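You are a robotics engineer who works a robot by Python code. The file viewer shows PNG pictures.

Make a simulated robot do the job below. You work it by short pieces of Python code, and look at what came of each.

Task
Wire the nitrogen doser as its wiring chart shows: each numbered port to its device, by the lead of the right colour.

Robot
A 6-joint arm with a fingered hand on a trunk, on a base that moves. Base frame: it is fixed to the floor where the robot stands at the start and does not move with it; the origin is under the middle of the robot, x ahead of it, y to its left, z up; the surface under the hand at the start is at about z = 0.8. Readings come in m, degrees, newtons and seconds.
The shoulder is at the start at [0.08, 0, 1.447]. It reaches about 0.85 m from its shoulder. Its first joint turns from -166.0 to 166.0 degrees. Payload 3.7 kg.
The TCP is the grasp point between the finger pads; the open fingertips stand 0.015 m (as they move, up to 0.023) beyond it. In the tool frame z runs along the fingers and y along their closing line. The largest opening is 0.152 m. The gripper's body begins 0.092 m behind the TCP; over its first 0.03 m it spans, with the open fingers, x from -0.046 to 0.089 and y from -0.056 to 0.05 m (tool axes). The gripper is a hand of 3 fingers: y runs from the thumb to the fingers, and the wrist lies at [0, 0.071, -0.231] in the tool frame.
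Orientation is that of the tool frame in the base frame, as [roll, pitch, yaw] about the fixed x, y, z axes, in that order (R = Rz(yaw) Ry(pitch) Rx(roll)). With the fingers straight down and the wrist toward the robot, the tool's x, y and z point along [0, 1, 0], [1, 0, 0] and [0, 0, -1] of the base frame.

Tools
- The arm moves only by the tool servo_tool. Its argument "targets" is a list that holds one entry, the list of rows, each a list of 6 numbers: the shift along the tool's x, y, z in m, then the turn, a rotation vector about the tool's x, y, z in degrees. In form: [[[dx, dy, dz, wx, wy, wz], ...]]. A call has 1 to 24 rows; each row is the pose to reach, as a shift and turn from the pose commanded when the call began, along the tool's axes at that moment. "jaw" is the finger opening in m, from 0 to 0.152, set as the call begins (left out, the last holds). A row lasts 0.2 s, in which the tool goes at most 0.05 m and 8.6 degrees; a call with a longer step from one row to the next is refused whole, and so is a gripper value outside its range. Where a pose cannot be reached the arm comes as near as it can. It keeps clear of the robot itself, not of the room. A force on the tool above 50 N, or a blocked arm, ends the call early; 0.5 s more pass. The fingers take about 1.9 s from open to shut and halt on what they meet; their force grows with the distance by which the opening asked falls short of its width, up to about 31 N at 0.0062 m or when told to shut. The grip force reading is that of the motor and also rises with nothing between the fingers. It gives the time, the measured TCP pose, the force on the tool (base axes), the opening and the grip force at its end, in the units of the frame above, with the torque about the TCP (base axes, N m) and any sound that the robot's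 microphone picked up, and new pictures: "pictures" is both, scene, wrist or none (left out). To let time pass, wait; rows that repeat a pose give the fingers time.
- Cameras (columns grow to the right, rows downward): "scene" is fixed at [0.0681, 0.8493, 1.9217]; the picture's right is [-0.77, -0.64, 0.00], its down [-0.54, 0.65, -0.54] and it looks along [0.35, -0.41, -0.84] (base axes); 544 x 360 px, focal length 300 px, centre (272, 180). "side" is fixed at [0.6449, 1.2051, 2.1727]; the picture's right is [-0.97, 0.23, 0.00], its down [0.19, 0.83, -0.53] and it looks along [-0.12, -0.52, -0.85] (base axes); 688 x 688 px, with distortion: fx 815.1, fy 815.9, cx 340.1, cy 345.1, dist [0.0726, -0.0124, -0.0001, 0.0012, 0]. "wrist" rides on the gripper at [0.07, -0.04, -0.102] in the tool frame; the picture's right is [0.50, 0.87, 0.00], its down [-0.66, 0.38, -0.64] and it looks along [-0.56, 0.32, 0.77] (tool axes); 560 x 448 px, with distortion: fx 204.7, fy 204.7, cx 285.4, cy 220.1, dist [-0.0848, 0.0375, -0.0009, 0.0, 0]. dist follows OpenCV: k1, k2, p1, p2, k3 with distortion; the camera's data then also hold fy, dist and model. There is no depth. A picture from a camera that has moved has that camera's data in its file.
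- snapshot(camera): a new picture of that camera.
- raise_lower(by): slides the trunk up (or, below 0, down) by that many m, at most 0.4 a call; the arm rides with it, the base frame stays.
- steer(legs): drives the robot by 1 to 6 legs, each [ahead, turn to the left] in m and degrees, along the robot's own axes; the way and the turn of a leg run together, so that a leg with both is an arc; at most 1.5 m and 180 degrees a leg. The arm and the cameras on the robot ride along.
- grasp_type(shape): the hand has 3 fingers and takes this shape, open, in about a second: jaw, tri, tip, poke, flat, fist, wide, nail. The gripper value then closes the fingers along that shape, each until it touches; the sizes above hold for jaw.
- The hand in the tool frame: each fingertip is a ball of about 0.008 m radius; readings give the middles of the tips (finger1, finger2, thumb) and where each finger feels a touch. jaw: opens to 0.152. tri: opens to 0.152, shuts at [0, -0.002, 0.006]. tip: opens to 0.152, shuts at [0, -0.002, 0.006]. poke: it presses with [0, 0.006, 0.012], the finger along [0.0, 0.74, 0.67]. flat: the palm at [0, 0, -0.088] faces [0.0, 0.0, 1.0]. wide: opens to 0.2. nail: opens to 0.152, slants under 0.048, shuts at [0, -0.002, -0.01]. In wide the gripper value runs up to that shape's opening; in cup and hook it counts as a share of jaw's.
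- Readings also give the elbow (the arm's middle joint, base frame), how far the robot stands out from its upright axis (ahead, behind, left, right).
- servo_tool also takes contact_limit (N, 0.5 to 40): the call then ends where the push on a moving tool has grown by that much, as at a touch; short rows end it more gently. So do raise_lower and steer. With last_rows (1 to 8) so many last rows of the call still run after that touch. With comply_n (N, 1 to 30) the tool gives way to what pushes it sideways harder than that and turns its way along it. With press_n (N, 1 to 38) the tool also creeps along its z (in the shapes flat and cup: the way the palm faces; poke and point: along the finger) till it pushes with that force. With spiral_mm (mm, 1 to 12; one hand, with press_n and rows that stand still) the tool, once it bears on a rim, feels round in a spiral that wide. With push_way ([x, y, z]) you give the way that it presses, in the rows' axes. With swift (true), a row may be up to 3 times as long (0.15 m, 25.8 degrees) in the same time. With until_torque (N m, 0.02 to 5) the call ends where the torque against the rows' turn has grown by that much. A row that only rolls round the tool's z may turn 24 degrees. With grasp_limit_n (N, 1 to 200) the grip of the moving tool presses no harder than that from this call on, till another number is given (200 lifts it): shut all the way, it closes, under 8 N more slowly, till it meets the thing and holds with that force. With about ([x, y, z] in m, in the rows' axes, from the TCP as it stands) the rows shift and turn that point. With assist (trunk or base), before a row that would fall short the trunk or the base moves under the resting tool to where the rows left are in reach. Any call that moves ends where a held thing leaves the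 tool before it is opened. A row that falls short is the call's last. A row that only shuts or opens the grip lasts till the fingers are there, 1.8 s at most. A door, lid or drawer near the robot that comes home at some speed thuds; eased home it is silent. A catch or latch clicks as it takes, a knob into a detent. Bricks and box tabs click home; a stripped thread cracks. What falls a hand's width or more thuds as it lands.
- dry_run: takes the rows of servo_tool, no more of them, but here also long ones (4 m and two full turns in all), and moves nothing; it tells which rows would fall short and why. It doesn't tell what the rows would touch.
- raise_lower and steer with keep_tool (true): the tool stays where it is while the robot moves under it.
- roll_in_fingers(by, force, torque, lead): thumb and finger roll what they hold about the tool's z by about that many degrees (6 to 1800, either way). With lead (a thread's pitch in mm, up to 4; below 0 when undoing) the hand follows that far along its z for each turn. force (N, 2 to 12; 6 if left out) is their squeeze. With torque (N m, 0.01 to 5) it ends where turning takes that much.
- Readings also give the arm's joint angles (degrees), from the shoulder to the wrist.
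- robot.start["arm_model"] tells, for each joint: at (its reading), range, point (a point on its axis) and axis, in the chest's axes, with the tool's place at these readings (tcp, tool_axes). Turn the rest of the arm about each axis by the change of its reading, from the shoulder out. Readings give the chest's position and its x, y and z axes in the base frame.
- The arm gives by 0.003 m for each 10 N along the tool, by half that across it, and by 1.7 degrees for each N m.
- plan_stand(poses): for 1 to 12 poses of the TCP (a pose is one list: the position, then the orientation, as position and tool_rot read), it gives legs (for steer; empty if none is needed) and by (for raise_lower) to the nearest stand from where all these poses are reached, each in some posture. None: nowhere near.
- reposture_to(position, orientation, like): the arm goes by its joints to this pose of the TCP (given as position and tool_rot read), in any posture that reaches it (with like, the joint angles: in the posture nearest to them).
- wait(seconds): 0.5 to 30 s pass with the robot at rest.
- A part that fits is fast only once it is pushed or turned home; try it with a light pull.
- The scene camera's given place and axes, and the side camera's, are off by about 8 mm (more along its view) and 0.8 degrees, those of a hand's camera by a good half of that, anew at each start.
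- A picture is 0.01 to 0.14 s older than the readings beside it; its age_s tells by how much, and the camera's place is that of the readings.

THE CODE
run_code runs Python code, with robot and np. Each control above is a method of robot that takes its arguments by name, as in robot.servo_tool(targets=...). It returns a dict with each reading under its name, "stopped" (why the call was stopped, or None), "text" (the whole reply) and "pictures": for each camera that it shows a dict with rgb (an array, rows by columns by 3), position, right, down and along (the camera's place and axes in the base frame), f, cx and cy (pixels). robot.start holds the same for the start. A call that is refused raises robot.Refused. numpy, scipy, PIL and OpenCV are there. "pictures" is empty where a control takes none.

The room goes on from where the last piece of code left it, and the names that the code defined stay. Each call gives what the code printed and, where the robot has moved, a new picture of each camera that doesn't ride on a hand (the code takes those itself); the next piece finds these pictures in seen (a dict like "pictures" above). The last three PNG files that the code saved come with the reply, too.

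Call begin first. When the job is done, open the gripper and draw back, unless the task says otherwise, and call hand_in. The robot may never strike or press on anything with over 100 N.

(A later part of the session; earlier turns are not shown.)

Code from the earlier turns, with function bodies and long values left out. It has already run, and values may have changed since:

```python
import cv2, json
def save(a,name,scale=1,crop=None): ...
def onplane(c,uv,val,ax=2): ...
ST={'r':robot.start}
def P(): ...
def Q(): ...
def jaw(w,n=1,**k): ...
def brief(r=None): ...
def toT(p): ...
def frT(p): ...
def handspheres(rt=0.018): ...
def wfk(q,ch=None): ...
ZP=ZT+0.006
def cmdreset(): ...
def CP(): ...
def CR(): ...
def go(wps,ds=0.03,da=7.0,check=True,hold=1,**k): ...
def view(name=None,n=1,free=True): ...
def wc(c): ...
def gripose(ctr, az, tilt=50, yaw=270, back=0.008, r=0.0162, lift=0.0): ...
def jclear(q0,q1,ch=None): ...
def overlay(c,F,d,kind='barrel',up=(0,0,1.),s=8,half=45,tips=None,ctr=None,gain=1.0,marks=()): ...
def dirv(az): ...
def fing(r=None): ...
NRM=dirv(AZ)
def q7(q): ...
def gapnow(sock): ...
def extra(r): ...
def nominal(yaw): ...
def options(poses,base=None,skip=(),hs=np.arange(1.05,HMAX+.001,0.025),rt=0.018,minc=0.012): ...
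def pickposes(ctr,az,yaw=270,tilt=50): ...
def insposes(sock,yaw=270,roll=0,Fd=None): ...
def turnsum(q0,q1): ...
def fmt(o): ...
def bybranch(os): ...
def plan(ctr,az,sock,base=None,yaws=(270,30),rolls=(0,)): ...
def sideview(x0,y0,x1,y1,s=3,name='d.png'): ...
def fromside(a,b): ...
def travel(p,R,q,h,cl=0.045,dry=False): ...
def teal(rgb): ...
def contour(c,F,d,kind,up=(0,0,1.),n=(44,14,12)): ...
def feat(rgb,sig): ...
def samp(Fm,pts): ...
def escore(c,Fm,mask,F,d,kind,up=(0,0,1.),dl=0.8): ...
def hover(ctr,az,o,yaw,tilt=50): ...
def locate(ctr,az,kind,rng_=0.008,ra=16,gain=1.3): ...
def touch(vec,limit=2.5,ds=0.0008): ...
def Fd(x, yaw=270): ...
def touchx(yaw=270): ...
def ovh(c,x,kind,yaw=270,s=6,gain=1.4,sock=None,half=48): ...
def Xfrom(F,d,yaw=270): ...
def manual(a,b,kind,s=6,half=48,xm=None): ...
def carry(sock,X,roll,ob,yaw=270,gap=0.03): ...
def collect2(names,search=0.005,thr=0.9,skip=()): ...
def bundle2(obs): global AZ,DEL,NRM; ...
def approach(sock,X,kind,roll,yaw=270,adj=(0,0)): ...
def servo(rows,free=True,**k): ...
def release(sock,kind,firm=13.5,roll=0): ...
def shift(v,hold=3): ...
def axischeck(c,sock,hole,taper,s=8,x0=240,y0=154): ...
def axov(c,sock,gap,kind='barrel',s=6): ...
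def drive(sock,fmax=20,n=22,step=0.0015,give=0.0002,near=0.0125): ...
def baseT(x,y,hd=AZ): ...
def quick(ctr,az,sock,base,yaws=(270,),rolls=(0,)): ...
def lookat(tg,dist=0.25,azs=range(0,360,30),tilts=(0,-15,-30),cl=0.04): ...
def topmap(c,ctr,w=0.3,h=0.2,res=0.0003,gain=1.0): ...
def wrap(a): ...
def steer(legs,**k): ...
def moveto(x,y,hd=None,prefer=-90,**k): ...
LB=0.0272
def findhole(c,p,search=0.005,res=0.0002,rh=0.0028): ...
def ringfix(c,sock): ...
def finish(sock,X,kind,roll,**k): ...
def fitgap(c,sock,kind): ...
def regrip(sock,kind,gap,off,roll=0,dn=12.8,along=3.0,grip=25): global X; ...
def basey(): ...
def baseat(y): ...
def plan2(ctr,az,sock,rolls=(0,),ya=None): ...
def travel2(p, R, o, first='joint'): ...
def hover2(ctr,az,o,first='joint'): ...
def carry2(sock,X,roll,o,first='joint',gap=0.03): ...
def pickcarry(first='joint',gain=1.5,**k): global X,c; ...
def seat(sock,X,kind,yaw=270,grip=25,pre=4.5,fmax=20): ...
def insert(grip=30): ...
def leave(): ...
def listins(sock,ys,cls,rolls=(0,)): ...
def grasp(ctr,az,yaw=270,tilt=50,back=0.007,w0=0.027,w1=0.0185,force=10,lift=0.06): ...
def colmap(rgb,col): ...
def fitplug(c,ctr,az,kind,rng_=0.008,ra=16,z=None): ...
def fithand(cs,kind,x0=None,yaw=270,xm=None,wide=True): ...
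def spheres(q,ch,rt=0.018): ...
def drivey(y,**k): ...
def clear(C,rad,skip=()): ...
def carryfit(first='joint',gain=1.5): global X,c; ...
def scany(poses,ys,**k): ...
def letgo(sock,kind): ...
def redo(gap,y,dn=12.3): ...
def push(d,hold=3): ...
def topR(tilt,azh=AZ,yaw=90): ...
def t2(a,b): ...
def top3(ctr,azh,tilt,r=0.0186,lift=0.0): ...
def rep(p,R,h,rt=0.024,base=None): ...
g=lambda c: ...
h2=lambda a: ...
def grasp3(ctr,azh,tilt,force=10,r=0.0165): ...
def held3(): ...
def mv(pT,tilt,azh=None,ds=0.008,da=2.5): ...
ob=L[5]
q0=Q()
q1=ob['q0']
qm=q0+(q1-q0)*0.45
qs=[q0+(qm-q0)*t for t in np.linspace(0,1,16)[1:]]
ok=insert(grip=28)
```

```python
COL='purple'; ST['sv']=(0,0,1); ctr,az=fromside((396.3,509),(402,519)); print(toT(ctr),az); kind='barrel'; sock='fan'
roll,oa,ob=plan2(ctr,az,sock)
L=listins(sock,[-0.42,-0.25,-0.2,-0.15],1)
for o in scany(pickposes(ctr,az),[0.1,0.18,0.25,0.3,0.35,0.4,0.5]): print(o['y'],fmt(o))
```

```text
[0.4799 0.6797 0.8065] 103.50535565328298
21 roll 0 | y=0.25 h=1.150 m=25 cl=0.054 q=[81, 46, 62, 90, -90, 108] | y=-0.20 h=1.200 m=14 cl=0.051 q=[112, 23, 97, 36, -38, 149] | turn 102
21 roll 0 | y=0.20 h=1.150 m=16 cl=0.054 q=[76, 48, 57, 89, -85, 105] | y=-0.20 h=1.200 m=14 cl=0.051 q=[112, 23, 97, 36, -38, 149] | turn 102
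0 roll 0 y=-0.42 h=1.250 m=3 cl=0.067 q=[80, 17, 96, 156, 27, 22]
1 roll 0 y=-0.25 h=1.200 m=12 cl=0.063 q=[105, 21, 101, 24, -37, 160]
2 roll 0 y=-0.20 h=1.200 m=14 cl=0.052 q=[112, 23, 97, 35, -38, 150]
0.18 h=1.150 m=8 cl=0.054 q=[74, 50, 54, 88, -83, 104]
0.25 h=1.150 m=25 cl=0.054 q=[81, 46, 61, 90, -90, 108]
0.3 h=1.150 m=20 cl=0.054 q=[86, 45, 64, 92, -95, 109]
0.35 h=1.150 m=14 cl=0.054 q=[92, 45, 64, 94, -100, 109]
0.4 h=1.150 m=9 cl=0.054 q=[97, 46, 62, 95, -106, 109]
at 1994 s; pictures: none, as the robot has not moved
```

```python
leave(); hover2(ctr,az,oa); ctr,az=locate(ctr,az,kind,0.01,24)
```

```text
base T [0.    0.252] 94.6
plug [0.4297 0.7063 0.8065] 108.6 score 1.4 moved [-1.  -5.6  0. ]
at 2010 s; pictures: scene, side, t.png
```

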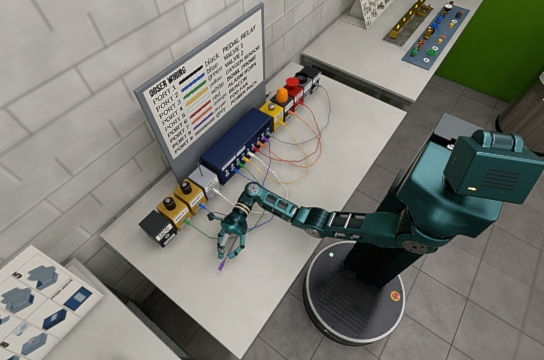

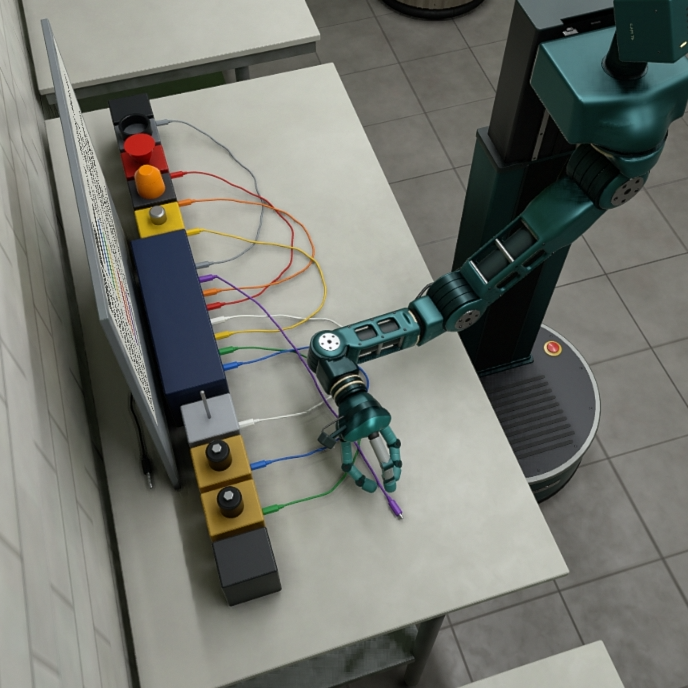

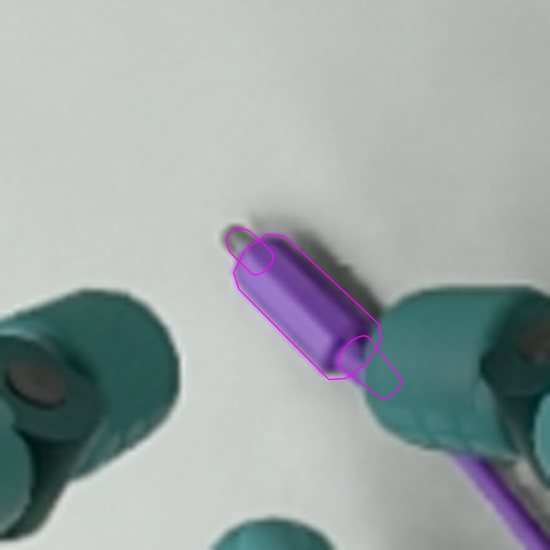

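```python
ctr=ctr+0.0005*dirv(az)
pickcarry(first='drive',gain=1.7)
```

```text
w 0.0114 gf 9.7 r [13.  13.9  3.8] z [4.7 6.5 0.8] F [0.18, 0.05, -0.19] {'touch': [[0.0061, 0.0076, 0.0057], [-0.0053, 0.0079, 0.006], None]}
touches True 0.8211 True 0.8199 nominal 0.8186 asked 0.007
w 0.0114 gf 9.7 r [13.  13.9  3.8] z [4.7 6.5 0.8] F [0.01, -0.02, 0.26] {'touch': [[0.0052, 0.0068, 0.0059], [-0.006, 0.0075, 0.0063], None]}
inhand lat,along,down,tilt,yaw [-0.4  3.8 14.3 45.2  2.1] score 1.14 xm -0.3
base T [ 0.004 -0.198] 94.2
w 0.0113 gf 10.1 r [13.  13.4  3.8] z [4.7 5.5 0.8] F [-0.7, 0.1, -0.4] {'touch': [[0.006, 0.0078, 0.0066], [-0.006, 0.0081, 0.0069], None]}
w 0.0113 gf 10.4 r [13.  13.4  3.8] z [4.7 5.5 0.8] F [-0.02, 0.03, 0.03] {'touch': [[0.0054, 0.0075, 0.0069], [-0.0068, 0.0082, 0.0071], None]}
p [0.6726, -0.22, 0.8634] rot [-134.8, -0.1, -83.7] F [-0.6, -0.4, 0.3] w 0.0113 gf 10.4 q [110.0, 31.0, 77.0, 45.0, -32.0, 138.0] ch [0.017, -0.198, 1.199, 94.215] stop None
ring off [1.7 0. ] 0.91
inhand lat,along,down,tilt,yaw [-0.5  4.4 15.  43.5  2.2] score 1.08 xm -0.5
at 2034 s; pictures: scene, side, t.png
```

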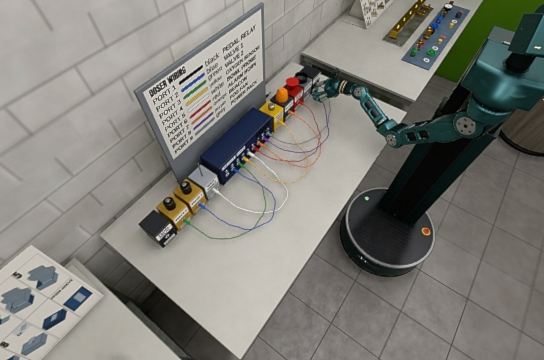

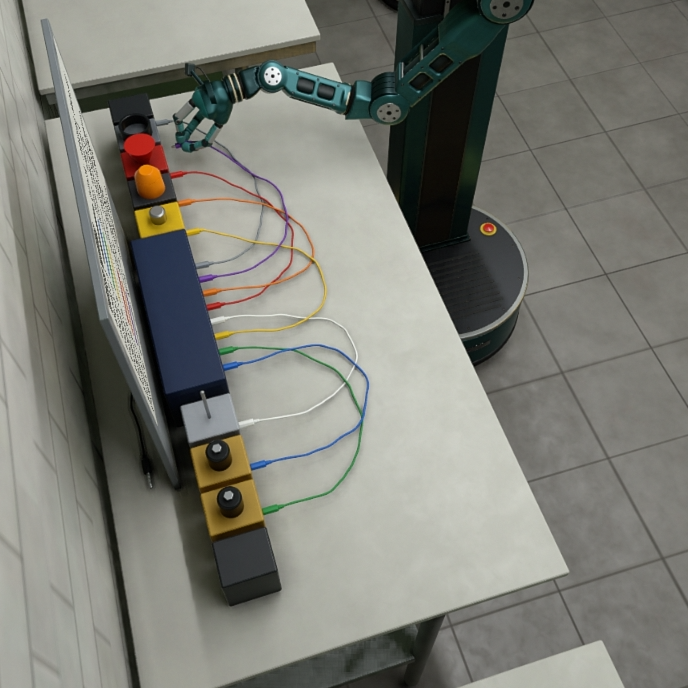

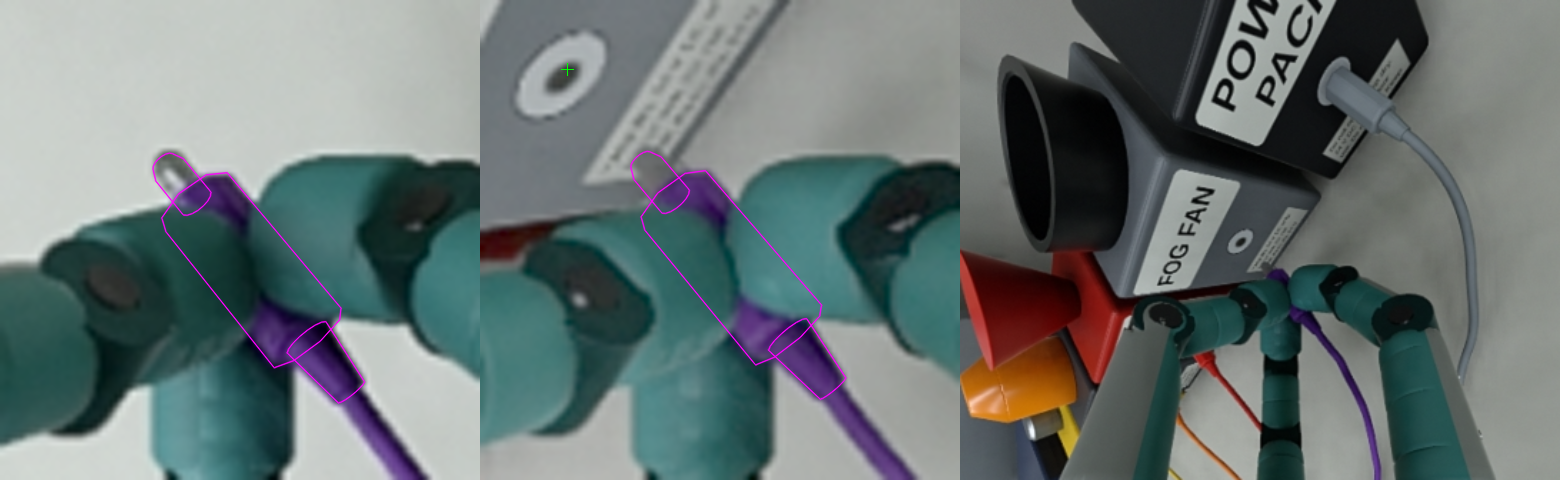

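```python
ok=insert(grip=28)
print(ok)
```

```text
ring off [0.7 0.6] 0.92
stopped True pin depth mm 1.5
w 0.0113 gf 10.1 r [12.4 13.4  3.8] z [5.1 5.5 0.8] F [-0.92, 0.69, 0.14] {'touch': [[0.0061, 0.0083, 0.0064], [-0.0061, 0.0074, 0.0066], None]}
29.6:0.4(1.0,-0.3) 28.3:2.9(1.0,0.7) 27.3:3.4(1.3,0.9) 28.0:4.4(0.7,0.7) 27.6:4.9(1.0,-0.1) depth 3.4 26.7:0.7(0.1,-0.4) eased 26.7:0.7(0.3,-0.3) lowered 26.2:0.7(0.0,0.5)
w 0.0099 gf 28.6 r [11.6 11.   0.8] z [ 5.4  5.8 -1.7] F [0.02, 0.13, -0.29] {'touch': [[0.0062, 0.0081, 0.0121], [-0.0056, 0.0081, 0.0124], None]}
27.1:3.3(0.2,0.0) 27.0:6.2(-0.3,0.0) 26.1:8.6(0.4,-0.6) 23.2:5.6(1.3,-1.1) 19.9:2.5(0.7,0.5) 17.3:-0.2(-0.0,-0.1) 14.9:0.1(-0.0,-0.2)
w 0.0015 gf 27.7 r [7.7 7.6 2.5] z [4.7 4.8 3.6] F [-0.13, -0.01, -0.18] {}
NOT SEATED
False
at 2068 s; pictures: scene, side, f.png
```

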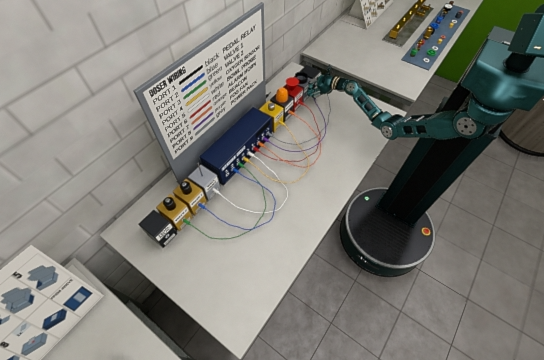

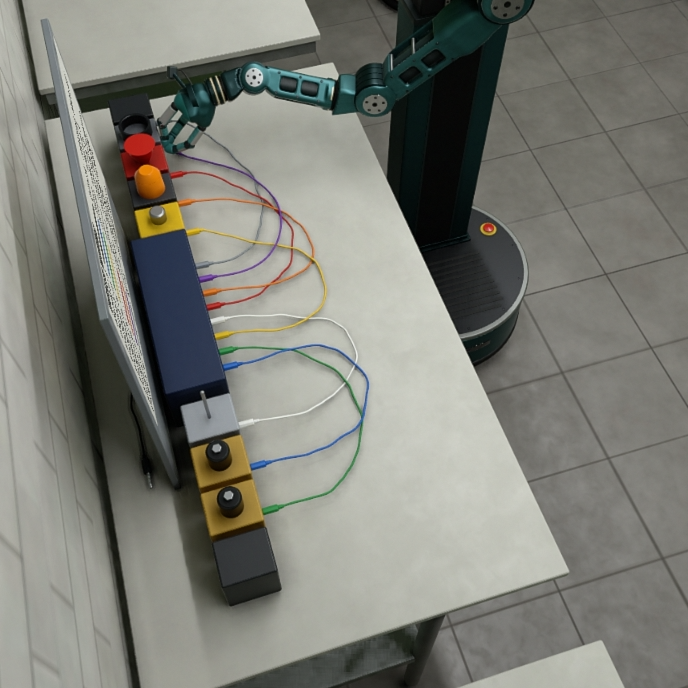

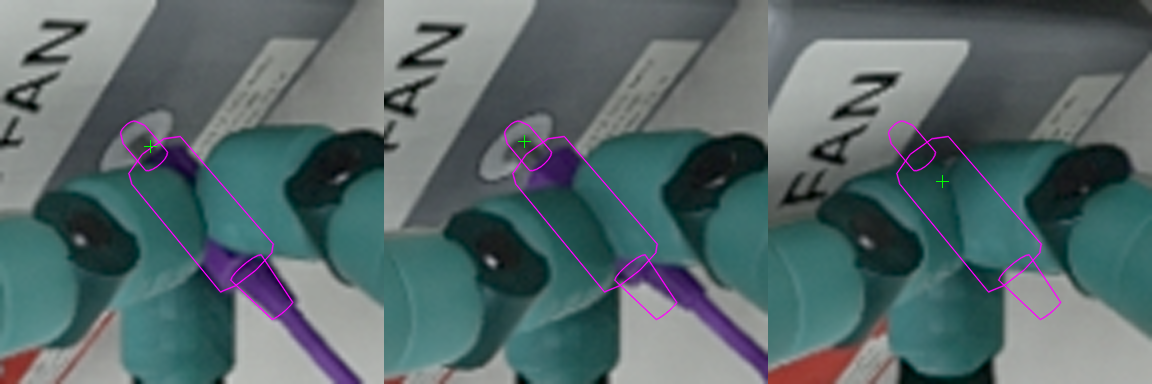

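```python
go([(CP()-NRM*0.02+[0,0,0.008],CR())],ds=0.002,free=False,contact_limit=3);cmdreset();fing()
go([(CP()-NRM*0.03+[0,0,0.02],CR())],ds=0.005);jaw(0.08,5);c=view(None,2)
save(cv2.resize(c['rgb'],None,fx=2,fy=2,interpolation=cv2.INTER_CUBIC),'a.png')
```

```text
w 0.0015 gf 27.8 r [7.7 7.6 2.5] z [4.7 4.8 3.6] F [-0.7, -0.8, -0.1] {}
at 2075 s; pictures: scene, side, a.png
```

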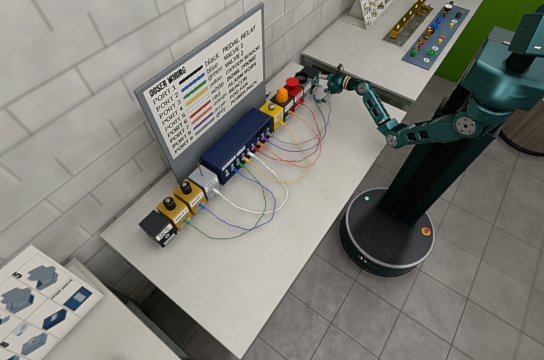

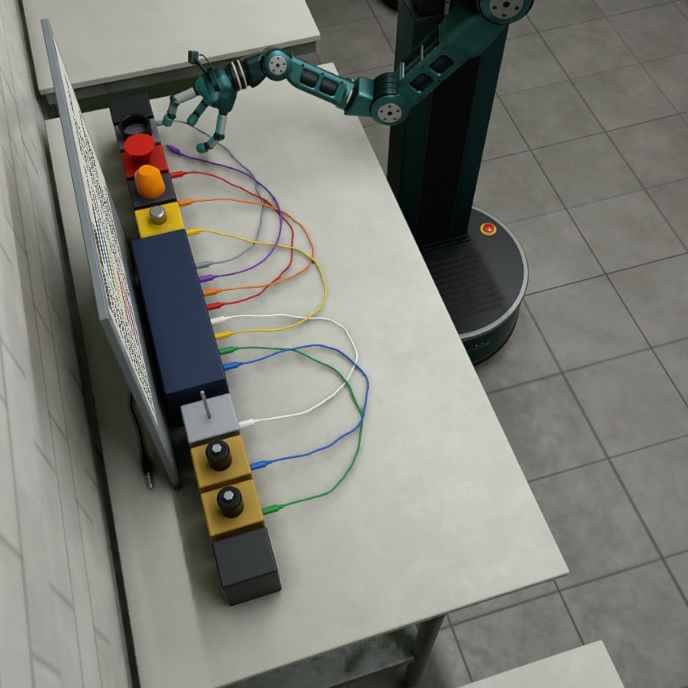

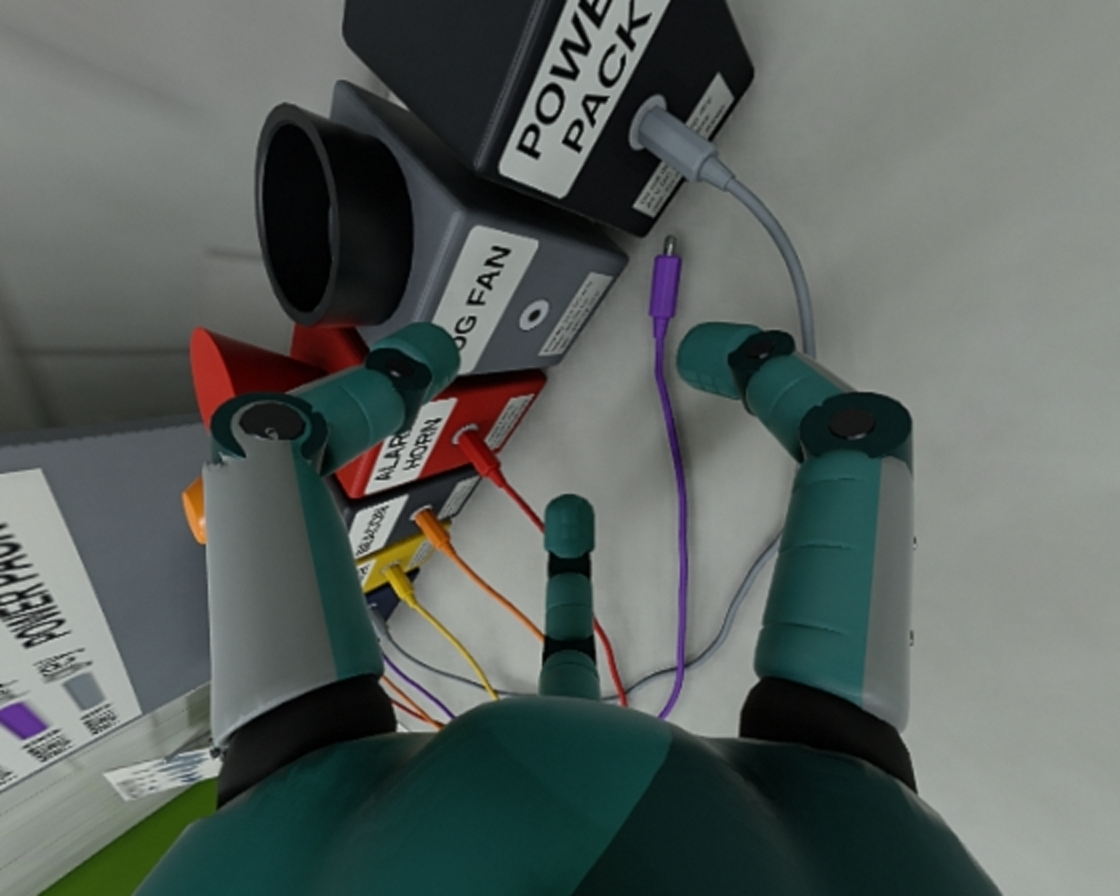

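```python
cc=wc(c);A=onplane(cc,h2((666,286)),ZP);B=onplane(cc,h2((670,238)),ZP);az=float(np.degrees(np.arctan2(*(B-A)[1::-1])))
ctr,az,s=fitplug(cc,A,az,kind,0.004,8);print(toT(ctr),az,s)
save(overlay(cc,ctr+LB/2*dirv(az),dirv(az),kind,half=40,s=6),'t.png')
for o in scany(pickposes(ctr,az),[basey(),-0.1,-0.3,-0.42],skip=('devs','topsR')): print(round(o['y'],2),fmt(o))
for yaw in (270,):
  for rt in (0.0215,):
    p,R=gripose(ctr,az,50,yaw,back=0.007);H=handspheres(rt);C=toT(H[:,:3]@R.T+p)
    print(np.c_[C,H[:,3],0.706-C[:,0]-H[:,3]].round(3))
```

```text
[ 0.6804 -0.3053  0.8065] -49.72817838512394 1.9771422767021791
-0.2 h=1.150 m=18 cl=0.054 q=[87, 44, 66, -78, -59, -113]
-0.1 h=1.150 m=9 cl=0.054 q=[98, 45, 64, -73, -49, -116]
-0.1 h=1.150 m=6 cl=0.054 q=[98, 45, 64, 107, 49, 65]
-0.3 h=1.150 m=10 cl=0.054 q=[76, 47, 59, -83, -69, -108]
[[ 0.66  -0.309  0.806  0.008  0.038]
 [ 0.643 -0.305  0.81   0.008  0.055]
 [ 0.631 -0.298  0.816  0.008  0.067]
 [ 0.62  -0.292  0.822  0.01   0.077]
 [ 0.609 -0.272  0.843  0.01   0.087]
 [ 0.591 -0.242  0.874  0.018  0.097]
 [ 0.69  -0.287  0.806  0.008  0.008]
 [ 0.691 -0.269  0.81   0.008  0.007]
 [ 0.688 -0.256  0.816  0.008  0.01 ]
 [ 0.686 -0.243  0.822  0.01   0.011]
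 [ 0.67  -0.227  0.843  0.01   0.026]
 [ 0.647 -0.201  0.874  0.018  0.041]
 [ 0.687 -0.315  0.831  0.008  0.011]
 [ 0.687 -0.314  0.85   0.008  0.011]
 [ 0.683 -0.309  0.863  0.008  0.015]
 [ 0.68  -0.304  0.876  0.01   0.017]
 [ 0.664 -0.283  0.893  0.01   0.032]
 [ 0.642 -0.253  0.92   0.018  0.046]
 [ 0.62  -0.223  0.899  0.045  0.041]
 [ 0.584 -0.299  0.92   0.02   0.102]
 [ 0.587 -0.177  0.912  0.04   0.079]
 [ 0.545 -0.121  0.913  0.055  0.106]]
at 2075 s; pictures: t.png
```

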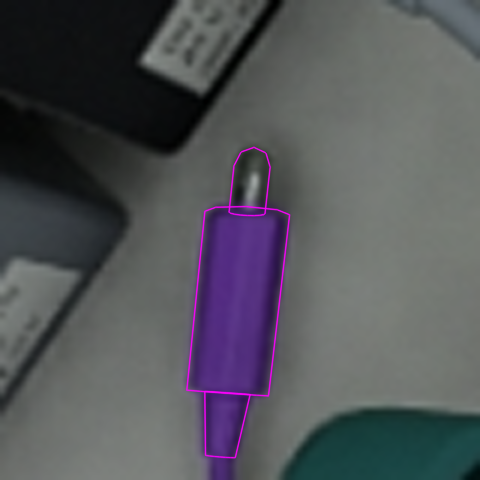

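```python
jaw(0.027,5,grasp_limit_n=10)
p,R=gripose(ctr,az,50,270,back=0.007)
oa=[o for o in scany(pickposes(ctr,az),[basey()],skip=('devs','topsR'))][0];print(fmt(oa),Q())
ph=p+[0,0,0.09]-NRM*0.03
go([(CP()+[0,0,0.02]-NRM*0.01,CR())])
travel2(ph,R,oa);brief()
go([(p+[0,0,0.045]-NRM*0.008,R)],ds=0.008,contact_limit=3);brief()
ctr,az=locate(ctr,az,kind,0.004,8);print(toT(ctr))
```

```text
h=1.150 m=18 cl=0.054 q=[87, 44, 66, -78, -59, -113] [110.1  30.7  85.9  35.6 -39.3 148.4]
p [0.6663, -0.255, 0.9094] rot [-130.2, 0.1, -139.6] F [0.2, -0.9, -0.6] w 0.0266 gf 0.1 q [90.0, 43.0, 71.0, -73.0, -57.0, -120.0] ch [0.018, -0.199, 1.153, 94.215] stop None
p [0.6879, -0.2522, 0.8619] rot [-129.9, -0.1, -139.9] F [-0.2, -0.1, 0.3] w 0.0266 gf 0.0 q [90.0, 46.0, 55.0, -82.0, -54.0, -104.0] ch [0.019, -0.199, 1.153, 94.215] stop None
plug [ 0.6979 -0.2557  0.8065] -49.8 score 0.6 moved [-2.4  0.8  0. ]
[ 0.6781 -0.3043  0.8065]
at 2091 s; pictures: scene, side, t.png
```

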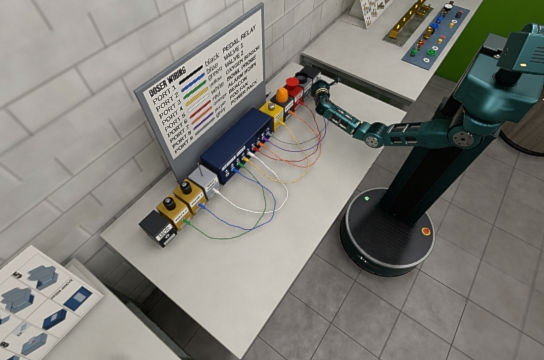

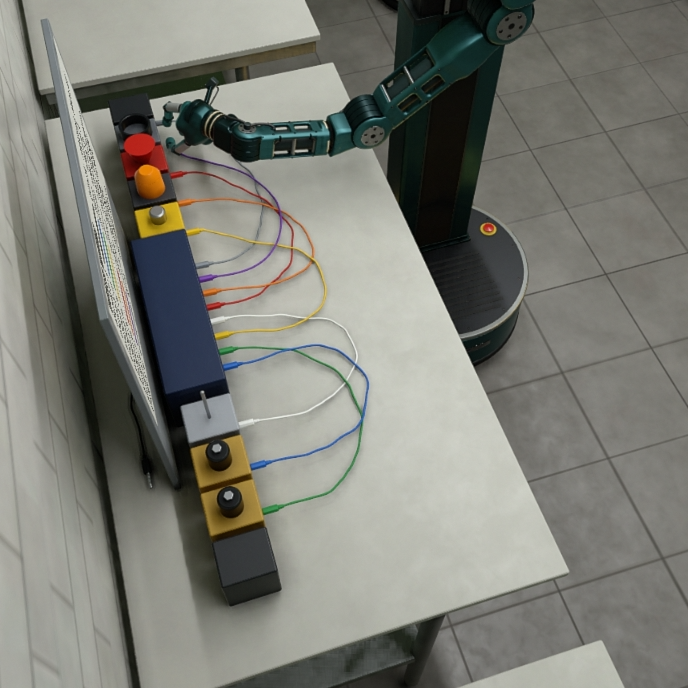

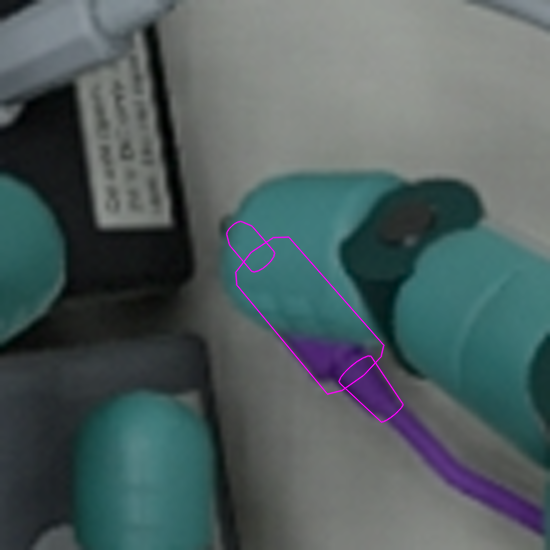

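```python
ctr=frT([0.680,-0.3050,ZP]);az=-49.7
c0,c1=grasp(ctr,az,lift=0.0101)
go([(CP()-NRM*0.05,CR())],ds=0.005);c2=view(None,2);fing()
X=fithand([c0,c2],kind);im0=ovh(c2,X,kind,gain=1.4,s=5)
save(im0,'t.png');print(toT(P()))
```

```text
w 0.011 gf 10.3 r [14.2 12.7  2.9] z [6.1 5.7 1.1] F [-0.14, 0.05, -0.08] {'touch': [[0.0063, 0.008, 0.0067], [-0.0067, 0.007, 0.0057], None]}
touches True 0.8203 True 0.8193 nominal 0.8186 asked 0.007
w 0.011 gf 10.6 r [14.2 12.7  2.9] z [6.1 5.7 1.1] F [0.42, -0.43, -0.29] {'touch': [[0.0064, 0.0077, 0.0066], [-0.0062, 0.0073, 0.0055], None]}
w 0.0109 gf 10.1 r [14.2 12.2  2.9] z [6.1 5.3 1.1] F [0.31, 0.02, -0.38] {'touch': [[0.0061, 0.0087, 0.0068], [-0.0054, 0.0069, 0.0061], None]}
inhand lat,along,down,tilt,yaw [ 0.4 -1.2 15.4 51.3  2.9] score 1.06 xm 0.2
[ 0.627  -0.2994  0.8289]
at 2108 s; pictures: scene, side, t.png
```

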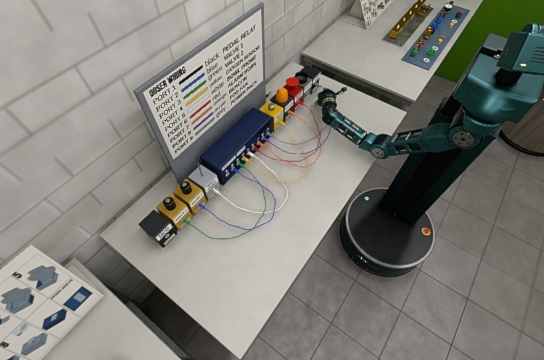

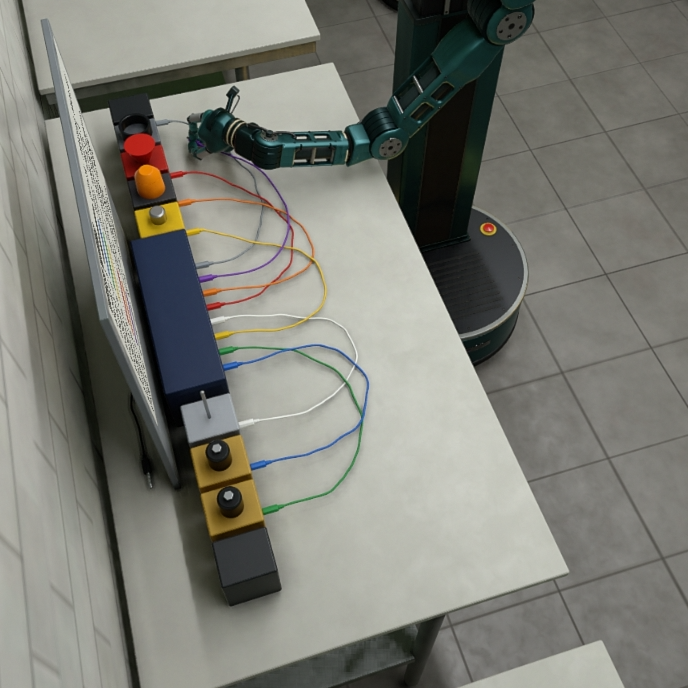

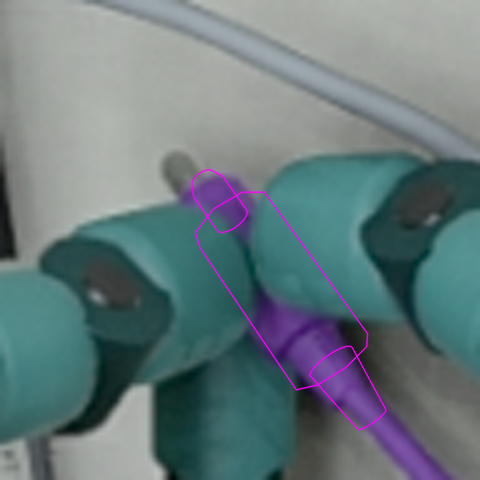

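```python
go([(CP()-[0,0,0.005],CR())],ds=0.002,free=False)
ims=[];X=fithand([view(None,1,False)],kind,[0.3,4,14.5,47,2]);cs=[]
for g_ in (10,16,22,28):
    jaw(0.0,6,free=False,grasp_limit_n=g_);fing();c=view(None,3,False);cs.append(c);ims.append(ovh(c,X,kind,gain=1.4,s=4))
    if ST['r']['gripper_width']<0.006: break
save(np.hstack(ims),'t.png')
```

```text
inhand lat,along,down,tilt,yaw [-0.   2.4 14.8 45.6  2.9] score 1.07 xm -0.2
w 0.0084 gf 10.2 r [11.9 11.8  3.3] z [6.2 4.7 2. ] F [0.11, 0.03, -0.15] {'touch': [[0.0055, 0.007, 0.007], [-0.0049, 0.0083, 0.0088], None]}
w 0.0073 gf 16.0 r [11.9 11.8  2.1] z [6.2 4.7 0.9] F [0.0, 0.12, -0.07] {'touch': [[0.0043, 0.0062, 0.0093], [-0.0056, 0.008, 0.0097], None]}
w 0.0082 gf 22.0 r [11.9 11.8  0.4] z [6.2 4.7 0.8] F [0.16, -0.02, -0.03] {'touch': [[0.0046, 0.0065, 0.0093], [-0.0054, 0.0076, 0.0102], None]}
w 0.0077 gf 27.6 r [11.9 11.8  1.2] z [ 6.2  4.7 -1.1] F [0.29, 0.02, -0.2] {'touch': [[0.0047, 0.0066, 0.0101], [-0.0049, 0.0074, 0.0113], None]}
at 2120 s; pictures: scene, side, t.png
```

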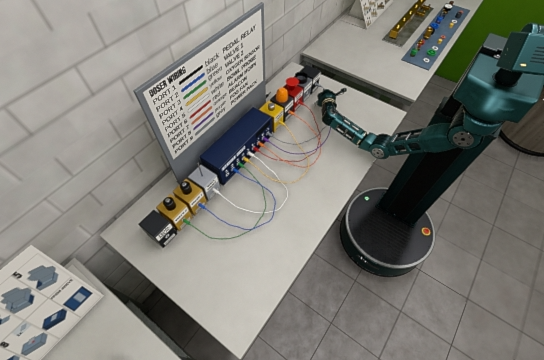

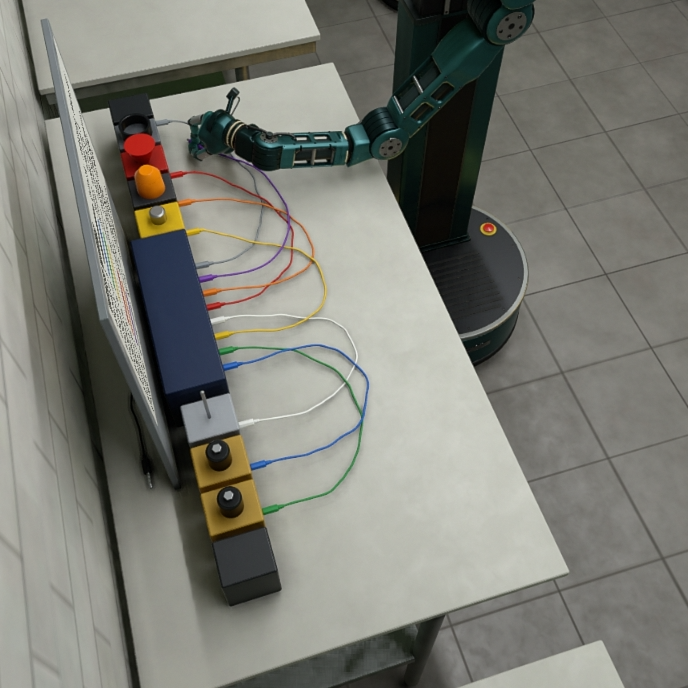

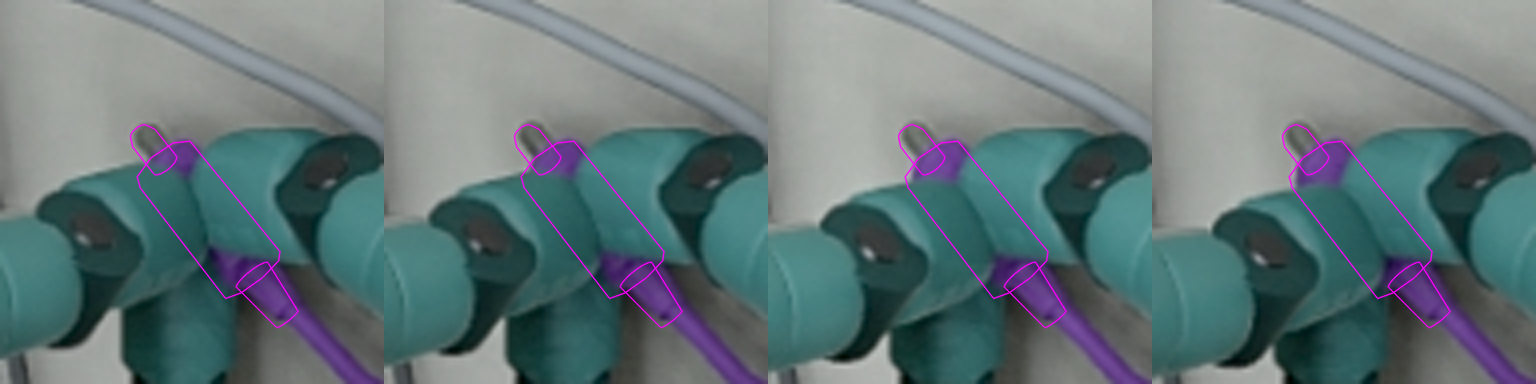

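```python
Xa=fithand([cs[-1]],kind,X,wide=False)
a=touch([0,0,-0.008],1.5,0.0006);print(a,P());fing()
jaw(0.0,5,free=False,grasp_limit_n=2);fing()
for i in range(5):
    F=shift([0,0,-0.0006]);print(F.round(1),P()[2],end=' ');fing()
    if F[2]>5: break
c0=view(None,1,False)
jaw(0.0,6,free=False,grasp_limit_n=12);fing()
go([(CP()+[0,0,0.006],CR())],ds=0.002,free=False);fing()
c1=view(None,1,False)
jaw(0.0,6,free=False,grasp_limit_n=28);fing()
c2=view(None,2,False);Xb=fithand([c2],kind,X,wide=True)
save(np.hstack([ovh(cs[-1],Xa,kind,gain=1.4,s=4)]+[ovh(k_,Xb,kind,gain=1.4,s=4) for k_ in (c0,c1,c2)]),'t.png')
```

```text
inhand lat,along,down,tilt,yaw [ 0.2  3.2 15.7 46.7  2.5] score 0.97 xm 0.1
True [ 0.645  -0.2555  0.8212]
w 0.0076 gf 27.6 r [11.9 11.8  1.2] z [ 6.2  4.7 -1.1] F [-0.6, 0.0, 1.2] {'touch': [[0.0041, 0.0073, 0.0101], [-0.0047, 0.0071, 0.0101], None]}
w 0.0061 gf 5.3 r [11.9 11.8  5. ] z [6.2 6.  2.4] F [-0.02, 0.19, 1.13] {'touch': [[0.0046, 0.0074, 0.0082], [-0.0051, 0.0083, 0.0077], None]}
[ 0.1 -0.3  2.8] 0.8218 w 0.0053 gf 2.4 r [11.6 11.8  8.5] z [7.  6.  4.9] F [0.14, -0.31, 2.83] {'touch': [[0.0039, 0.0082, 0.007], [-0.0049, 0.008, 0.0081], None]}
[ 0.4 -0.   3.7] 0.8215 w 0.0054 gf 2.0 r [11.5 11.8  8.5] z [6.2 6.  4.9] F [0.4, 0.01, 3.7] {'touch': [[0.005, 0.0077, 0.008], [-0.0054, 0.0078, 0.0078], None]}
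[ 0.3 -0.   4.1] 0.8215 w 0.0054 gf 1.5 r [11.5 11.8  8.5] z [6.2 6.  4.9] F [0.3, 0.01, 4.15] {'touch': [[0.0055, 0.0086, 0.0076], [-0.0041, 0.0076, 0.0079], None]}
[ 0.4 -0.4  5.5] 0.8213 w 0.0059 gf 1.7 r [11.5 11.8  8.5] z [6.2 6.  4.9] F [0.44, -0.32, 5.53] {'touch': [[0.0056, 0.0083, 0.0079], [-0.0046, 0.0079, 0.0078], None]}
w 0.0045 gf 11.6 r [11.5 11.8  2.8] z [6.2 6.  3.1] F [0.46, -0.62, 5.21] {'touch': [[0.005, 0.0069, 0.0094], [-0.0055, 0.0072, 0.0085], None]}
w 0.0045 gf 11.8 r [11.5 11.8  2.8] z [6.2 6.  3.1] F [0.8, -0.3, 0.1] {'touch': [[0.0047, 0.0068, 0.0096], [-0.005, 0.0071, 0.0105], None]}
w 0.0044 gf 28.0 r [10.2 10.6  0.6] z [6.3 5.9 1.1] F [0.27, 0.02, 0.0] {'touch': [[0.0045, 0.0075, 0.0104], [-0.0048, 0.0071, 0.0105], None]}
inhand lat,along,down,tilt,yaw [ 0.1  4.4 16.5 42.9  2.5] score 0.98 xm -0.1
at 2136 s; pictures: scene, side, t.png
```

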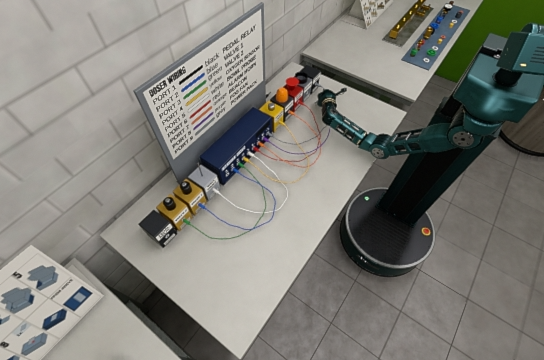

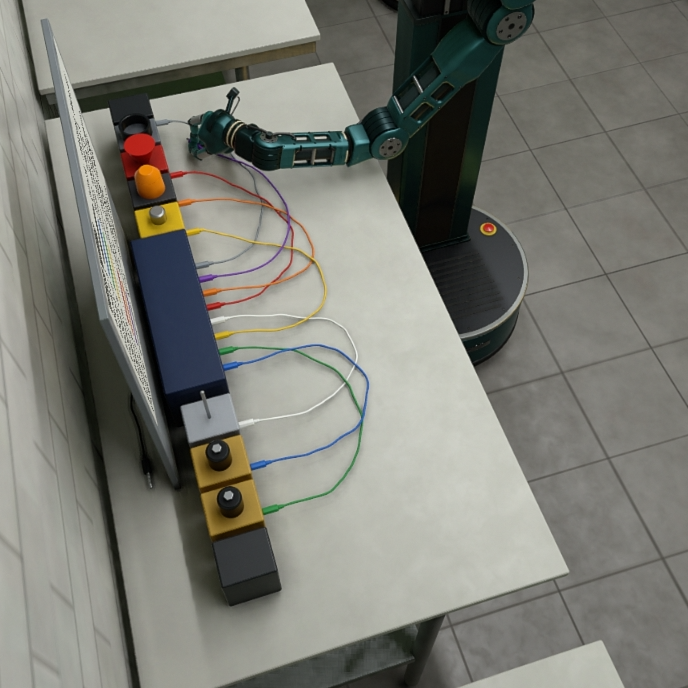

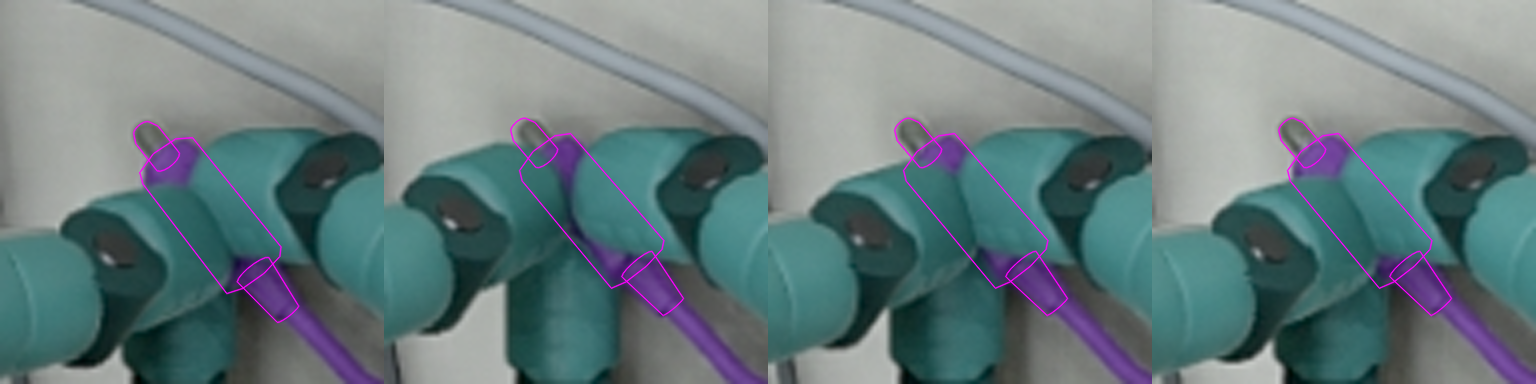

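```python
a=touch([0,0,-0.008],1.5,0.0006)
jaw(0.021,6,free=False);fing()
go([(CP()+[0,0,0.02],CR())],ds=0.004,free=False);cmdreset()
p,R=CP(),CR();go([(p-R[:,2]*0.035-[0,0,0.008],R)],ds=0.008,jaw=0.03)
F_,d_=Fd(Xb);g0=p+R@(F_-d_*LB/2);g0[2]=ZP
ctr,az=locate(g0,az,kind,0.006,16);print(toT(ctr))
def grasp2(ctr,az,back=0.006,w0=0.027,w1=0.0185,pre=5,force=12,lift=0.006,tilt=50):
    p,R=gripose(ctr,az,tilt,270,back=back)
    go([(p+[0,0,0.022]-dirv(az)*0.004,R)],ds=0.012,jaw=w0,grasp_limit_n=force)
    go([(p+[0,0,0.008],R)],ds=0.005)
    a=touch([0,0,-0.012]);z1=P()[2]
    jaw(w1,3,free=False)
    b=touch([0,0,-0.004],2.0,0.0007);z2=P()[2];log=[]
    for i in range(6):
        F=shift([0,0,-0.0006]);log.append(round(F[2],1))
        if F[2]>pre: break
    fing();jaw(0.014,4,free=False,grasp_limit_n=force);fing()
    for w in (0.007,0.003,0.0):
        r=jaw(w,6,free=False,grasp_limit_n=force)
        if r['gripper_force']>force*0.8: break
    fing();print('touches',a,z1,b,z2,log,P()[2],'nominal',round(p[2],4),'asked',w)
    if r['gripper_force']<force*0.7 or touchx() is None: raise RuntimeError('no grip')
    c0=view(None,1,False)
    go([(CP()+[0,0,lift+0.002],CR())],ds=0.002,free=False);cmdreset();c=view('inhand',2);fing()
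    if ST['r']['gripper_force']<force*0.7 or touchx() is None: raise RuntimeError('grip lost')
    return c0,c
```

```text
w 0.0218 gf 0.0 r [19.9 20.2 19. ] z [5.9 6.1 6.1] F [0.07, -0.03, 0.29] {}
plug [ 0.6465 -0.2647  0.8065] -49.2 score 1.11 moved [-4.7 -2.5  0. ]
[ 0.6262 -0.3097  0.8065]
at 2144 s; pictures: scene, side, t.png
```

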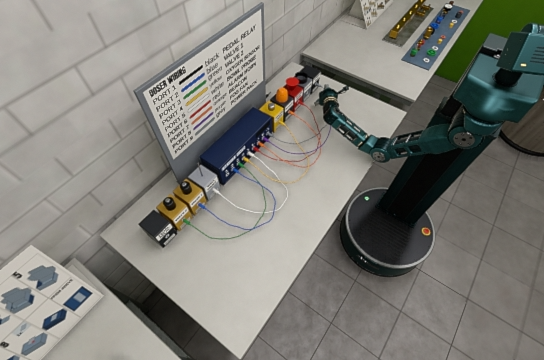

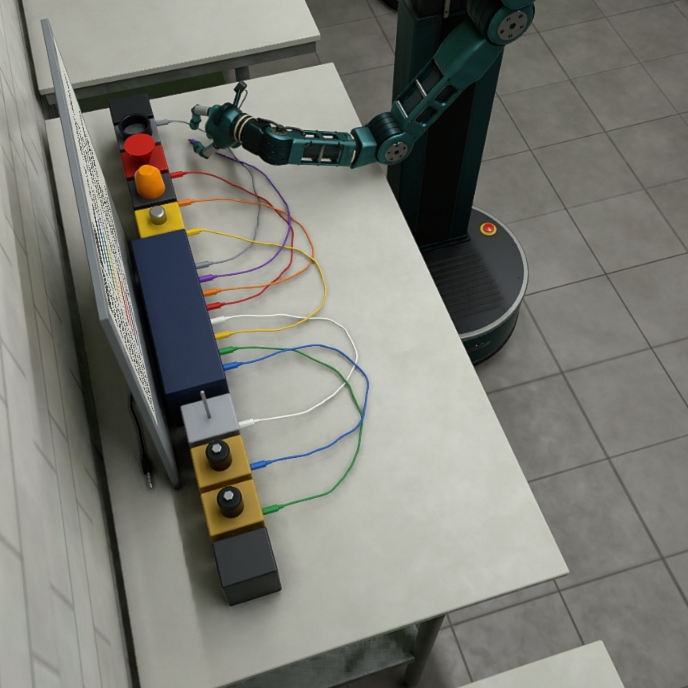

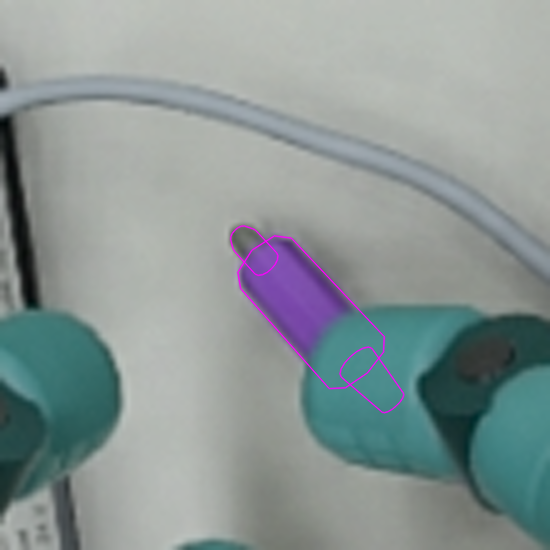

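```python
c0,c1=grasp2(ctr,az)
X=fithand([c1],kind,[0,2.5,13.5,47,2.5]);im=[ovh(c0,X,kind,gain=1.4,s=5),ovh(c1,X,kind,gain=1.4,s=5)]
jaw(0.0,6,free=False,grasp_limit_n=26);fing();c2=view('inhand',3,False);X=fithand([c2],kind,X,wide=False)
save(np.hstack(im+[ovh(c2,X,kind,gain=1.4,s=5)]),'t.png')
```

```text
w 0.0189 gf 0.0 r [17.9 17.3 18.5] z [6.5 5.9 6.7] F [-0.29, 0.1, 5.86] {'touch': [[0.018, 0.0158, 0.0117], [-0.0184, 0.0159, 0.0113], None]}
w 0.0124 gf 0.1 r [14.2 14.5 14.5] z [6.6 6.5 5.8] F [-0.39, 0.26, 5.61] {'touch': [[0.0118, 0.0118, 0.0091], [-0.012, 0.0123, 0.0089], None]}
w 0.0116 gf 12.1 r [12.9 13.3  2.7] z [4.9 5.2 1.1] F [-0.34, 0.02, 4.72] {'touch': [[0.007, 0.008, 0.0061], [-0.0069, 0.0075, 0.0065], [0.0008, 0.002, 0.0054]]}
touches True 0.8217 True 0.8199 [np.float64(2.5), np.float64(2.6), np.float64(3.6), np.float64(4.6), np.float64(5.9)] 0.8179 nominal 0.8186 asked 0.007
w 0.0115 gf 11.5 r [12.9 13.3  2.7] z [4.9 5.2 1.1] F [-0.23, -0.65, -0.1] {'touch': [[0.0063, 0.0067, 0.0047], [-0.006, 0.007, 0.005], [-0.0003, 0.0021, 0.0052]]}
inhand lat,along,down,tilt,yaw [-0.   2.  13.5 44.9  2.8] score 1.16 xm 0.1
w 0.0093 gf 25.8 r [11.4 11.6  2. ] z [ 5.2  5.2 -1.9] F [-0.24, -0.1, -0.12] {'touch': [[0.0058, 0.0065, 0.0104], [-0.0048, 0.0064, 0.0115], None]}
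inhand lat,along,down,tilt,yaw [ 0.6  2.8 16.4 41.4  2.6] score 1.06 xm 0.4
at 2166 s; pictures: scene, side, t.png
```

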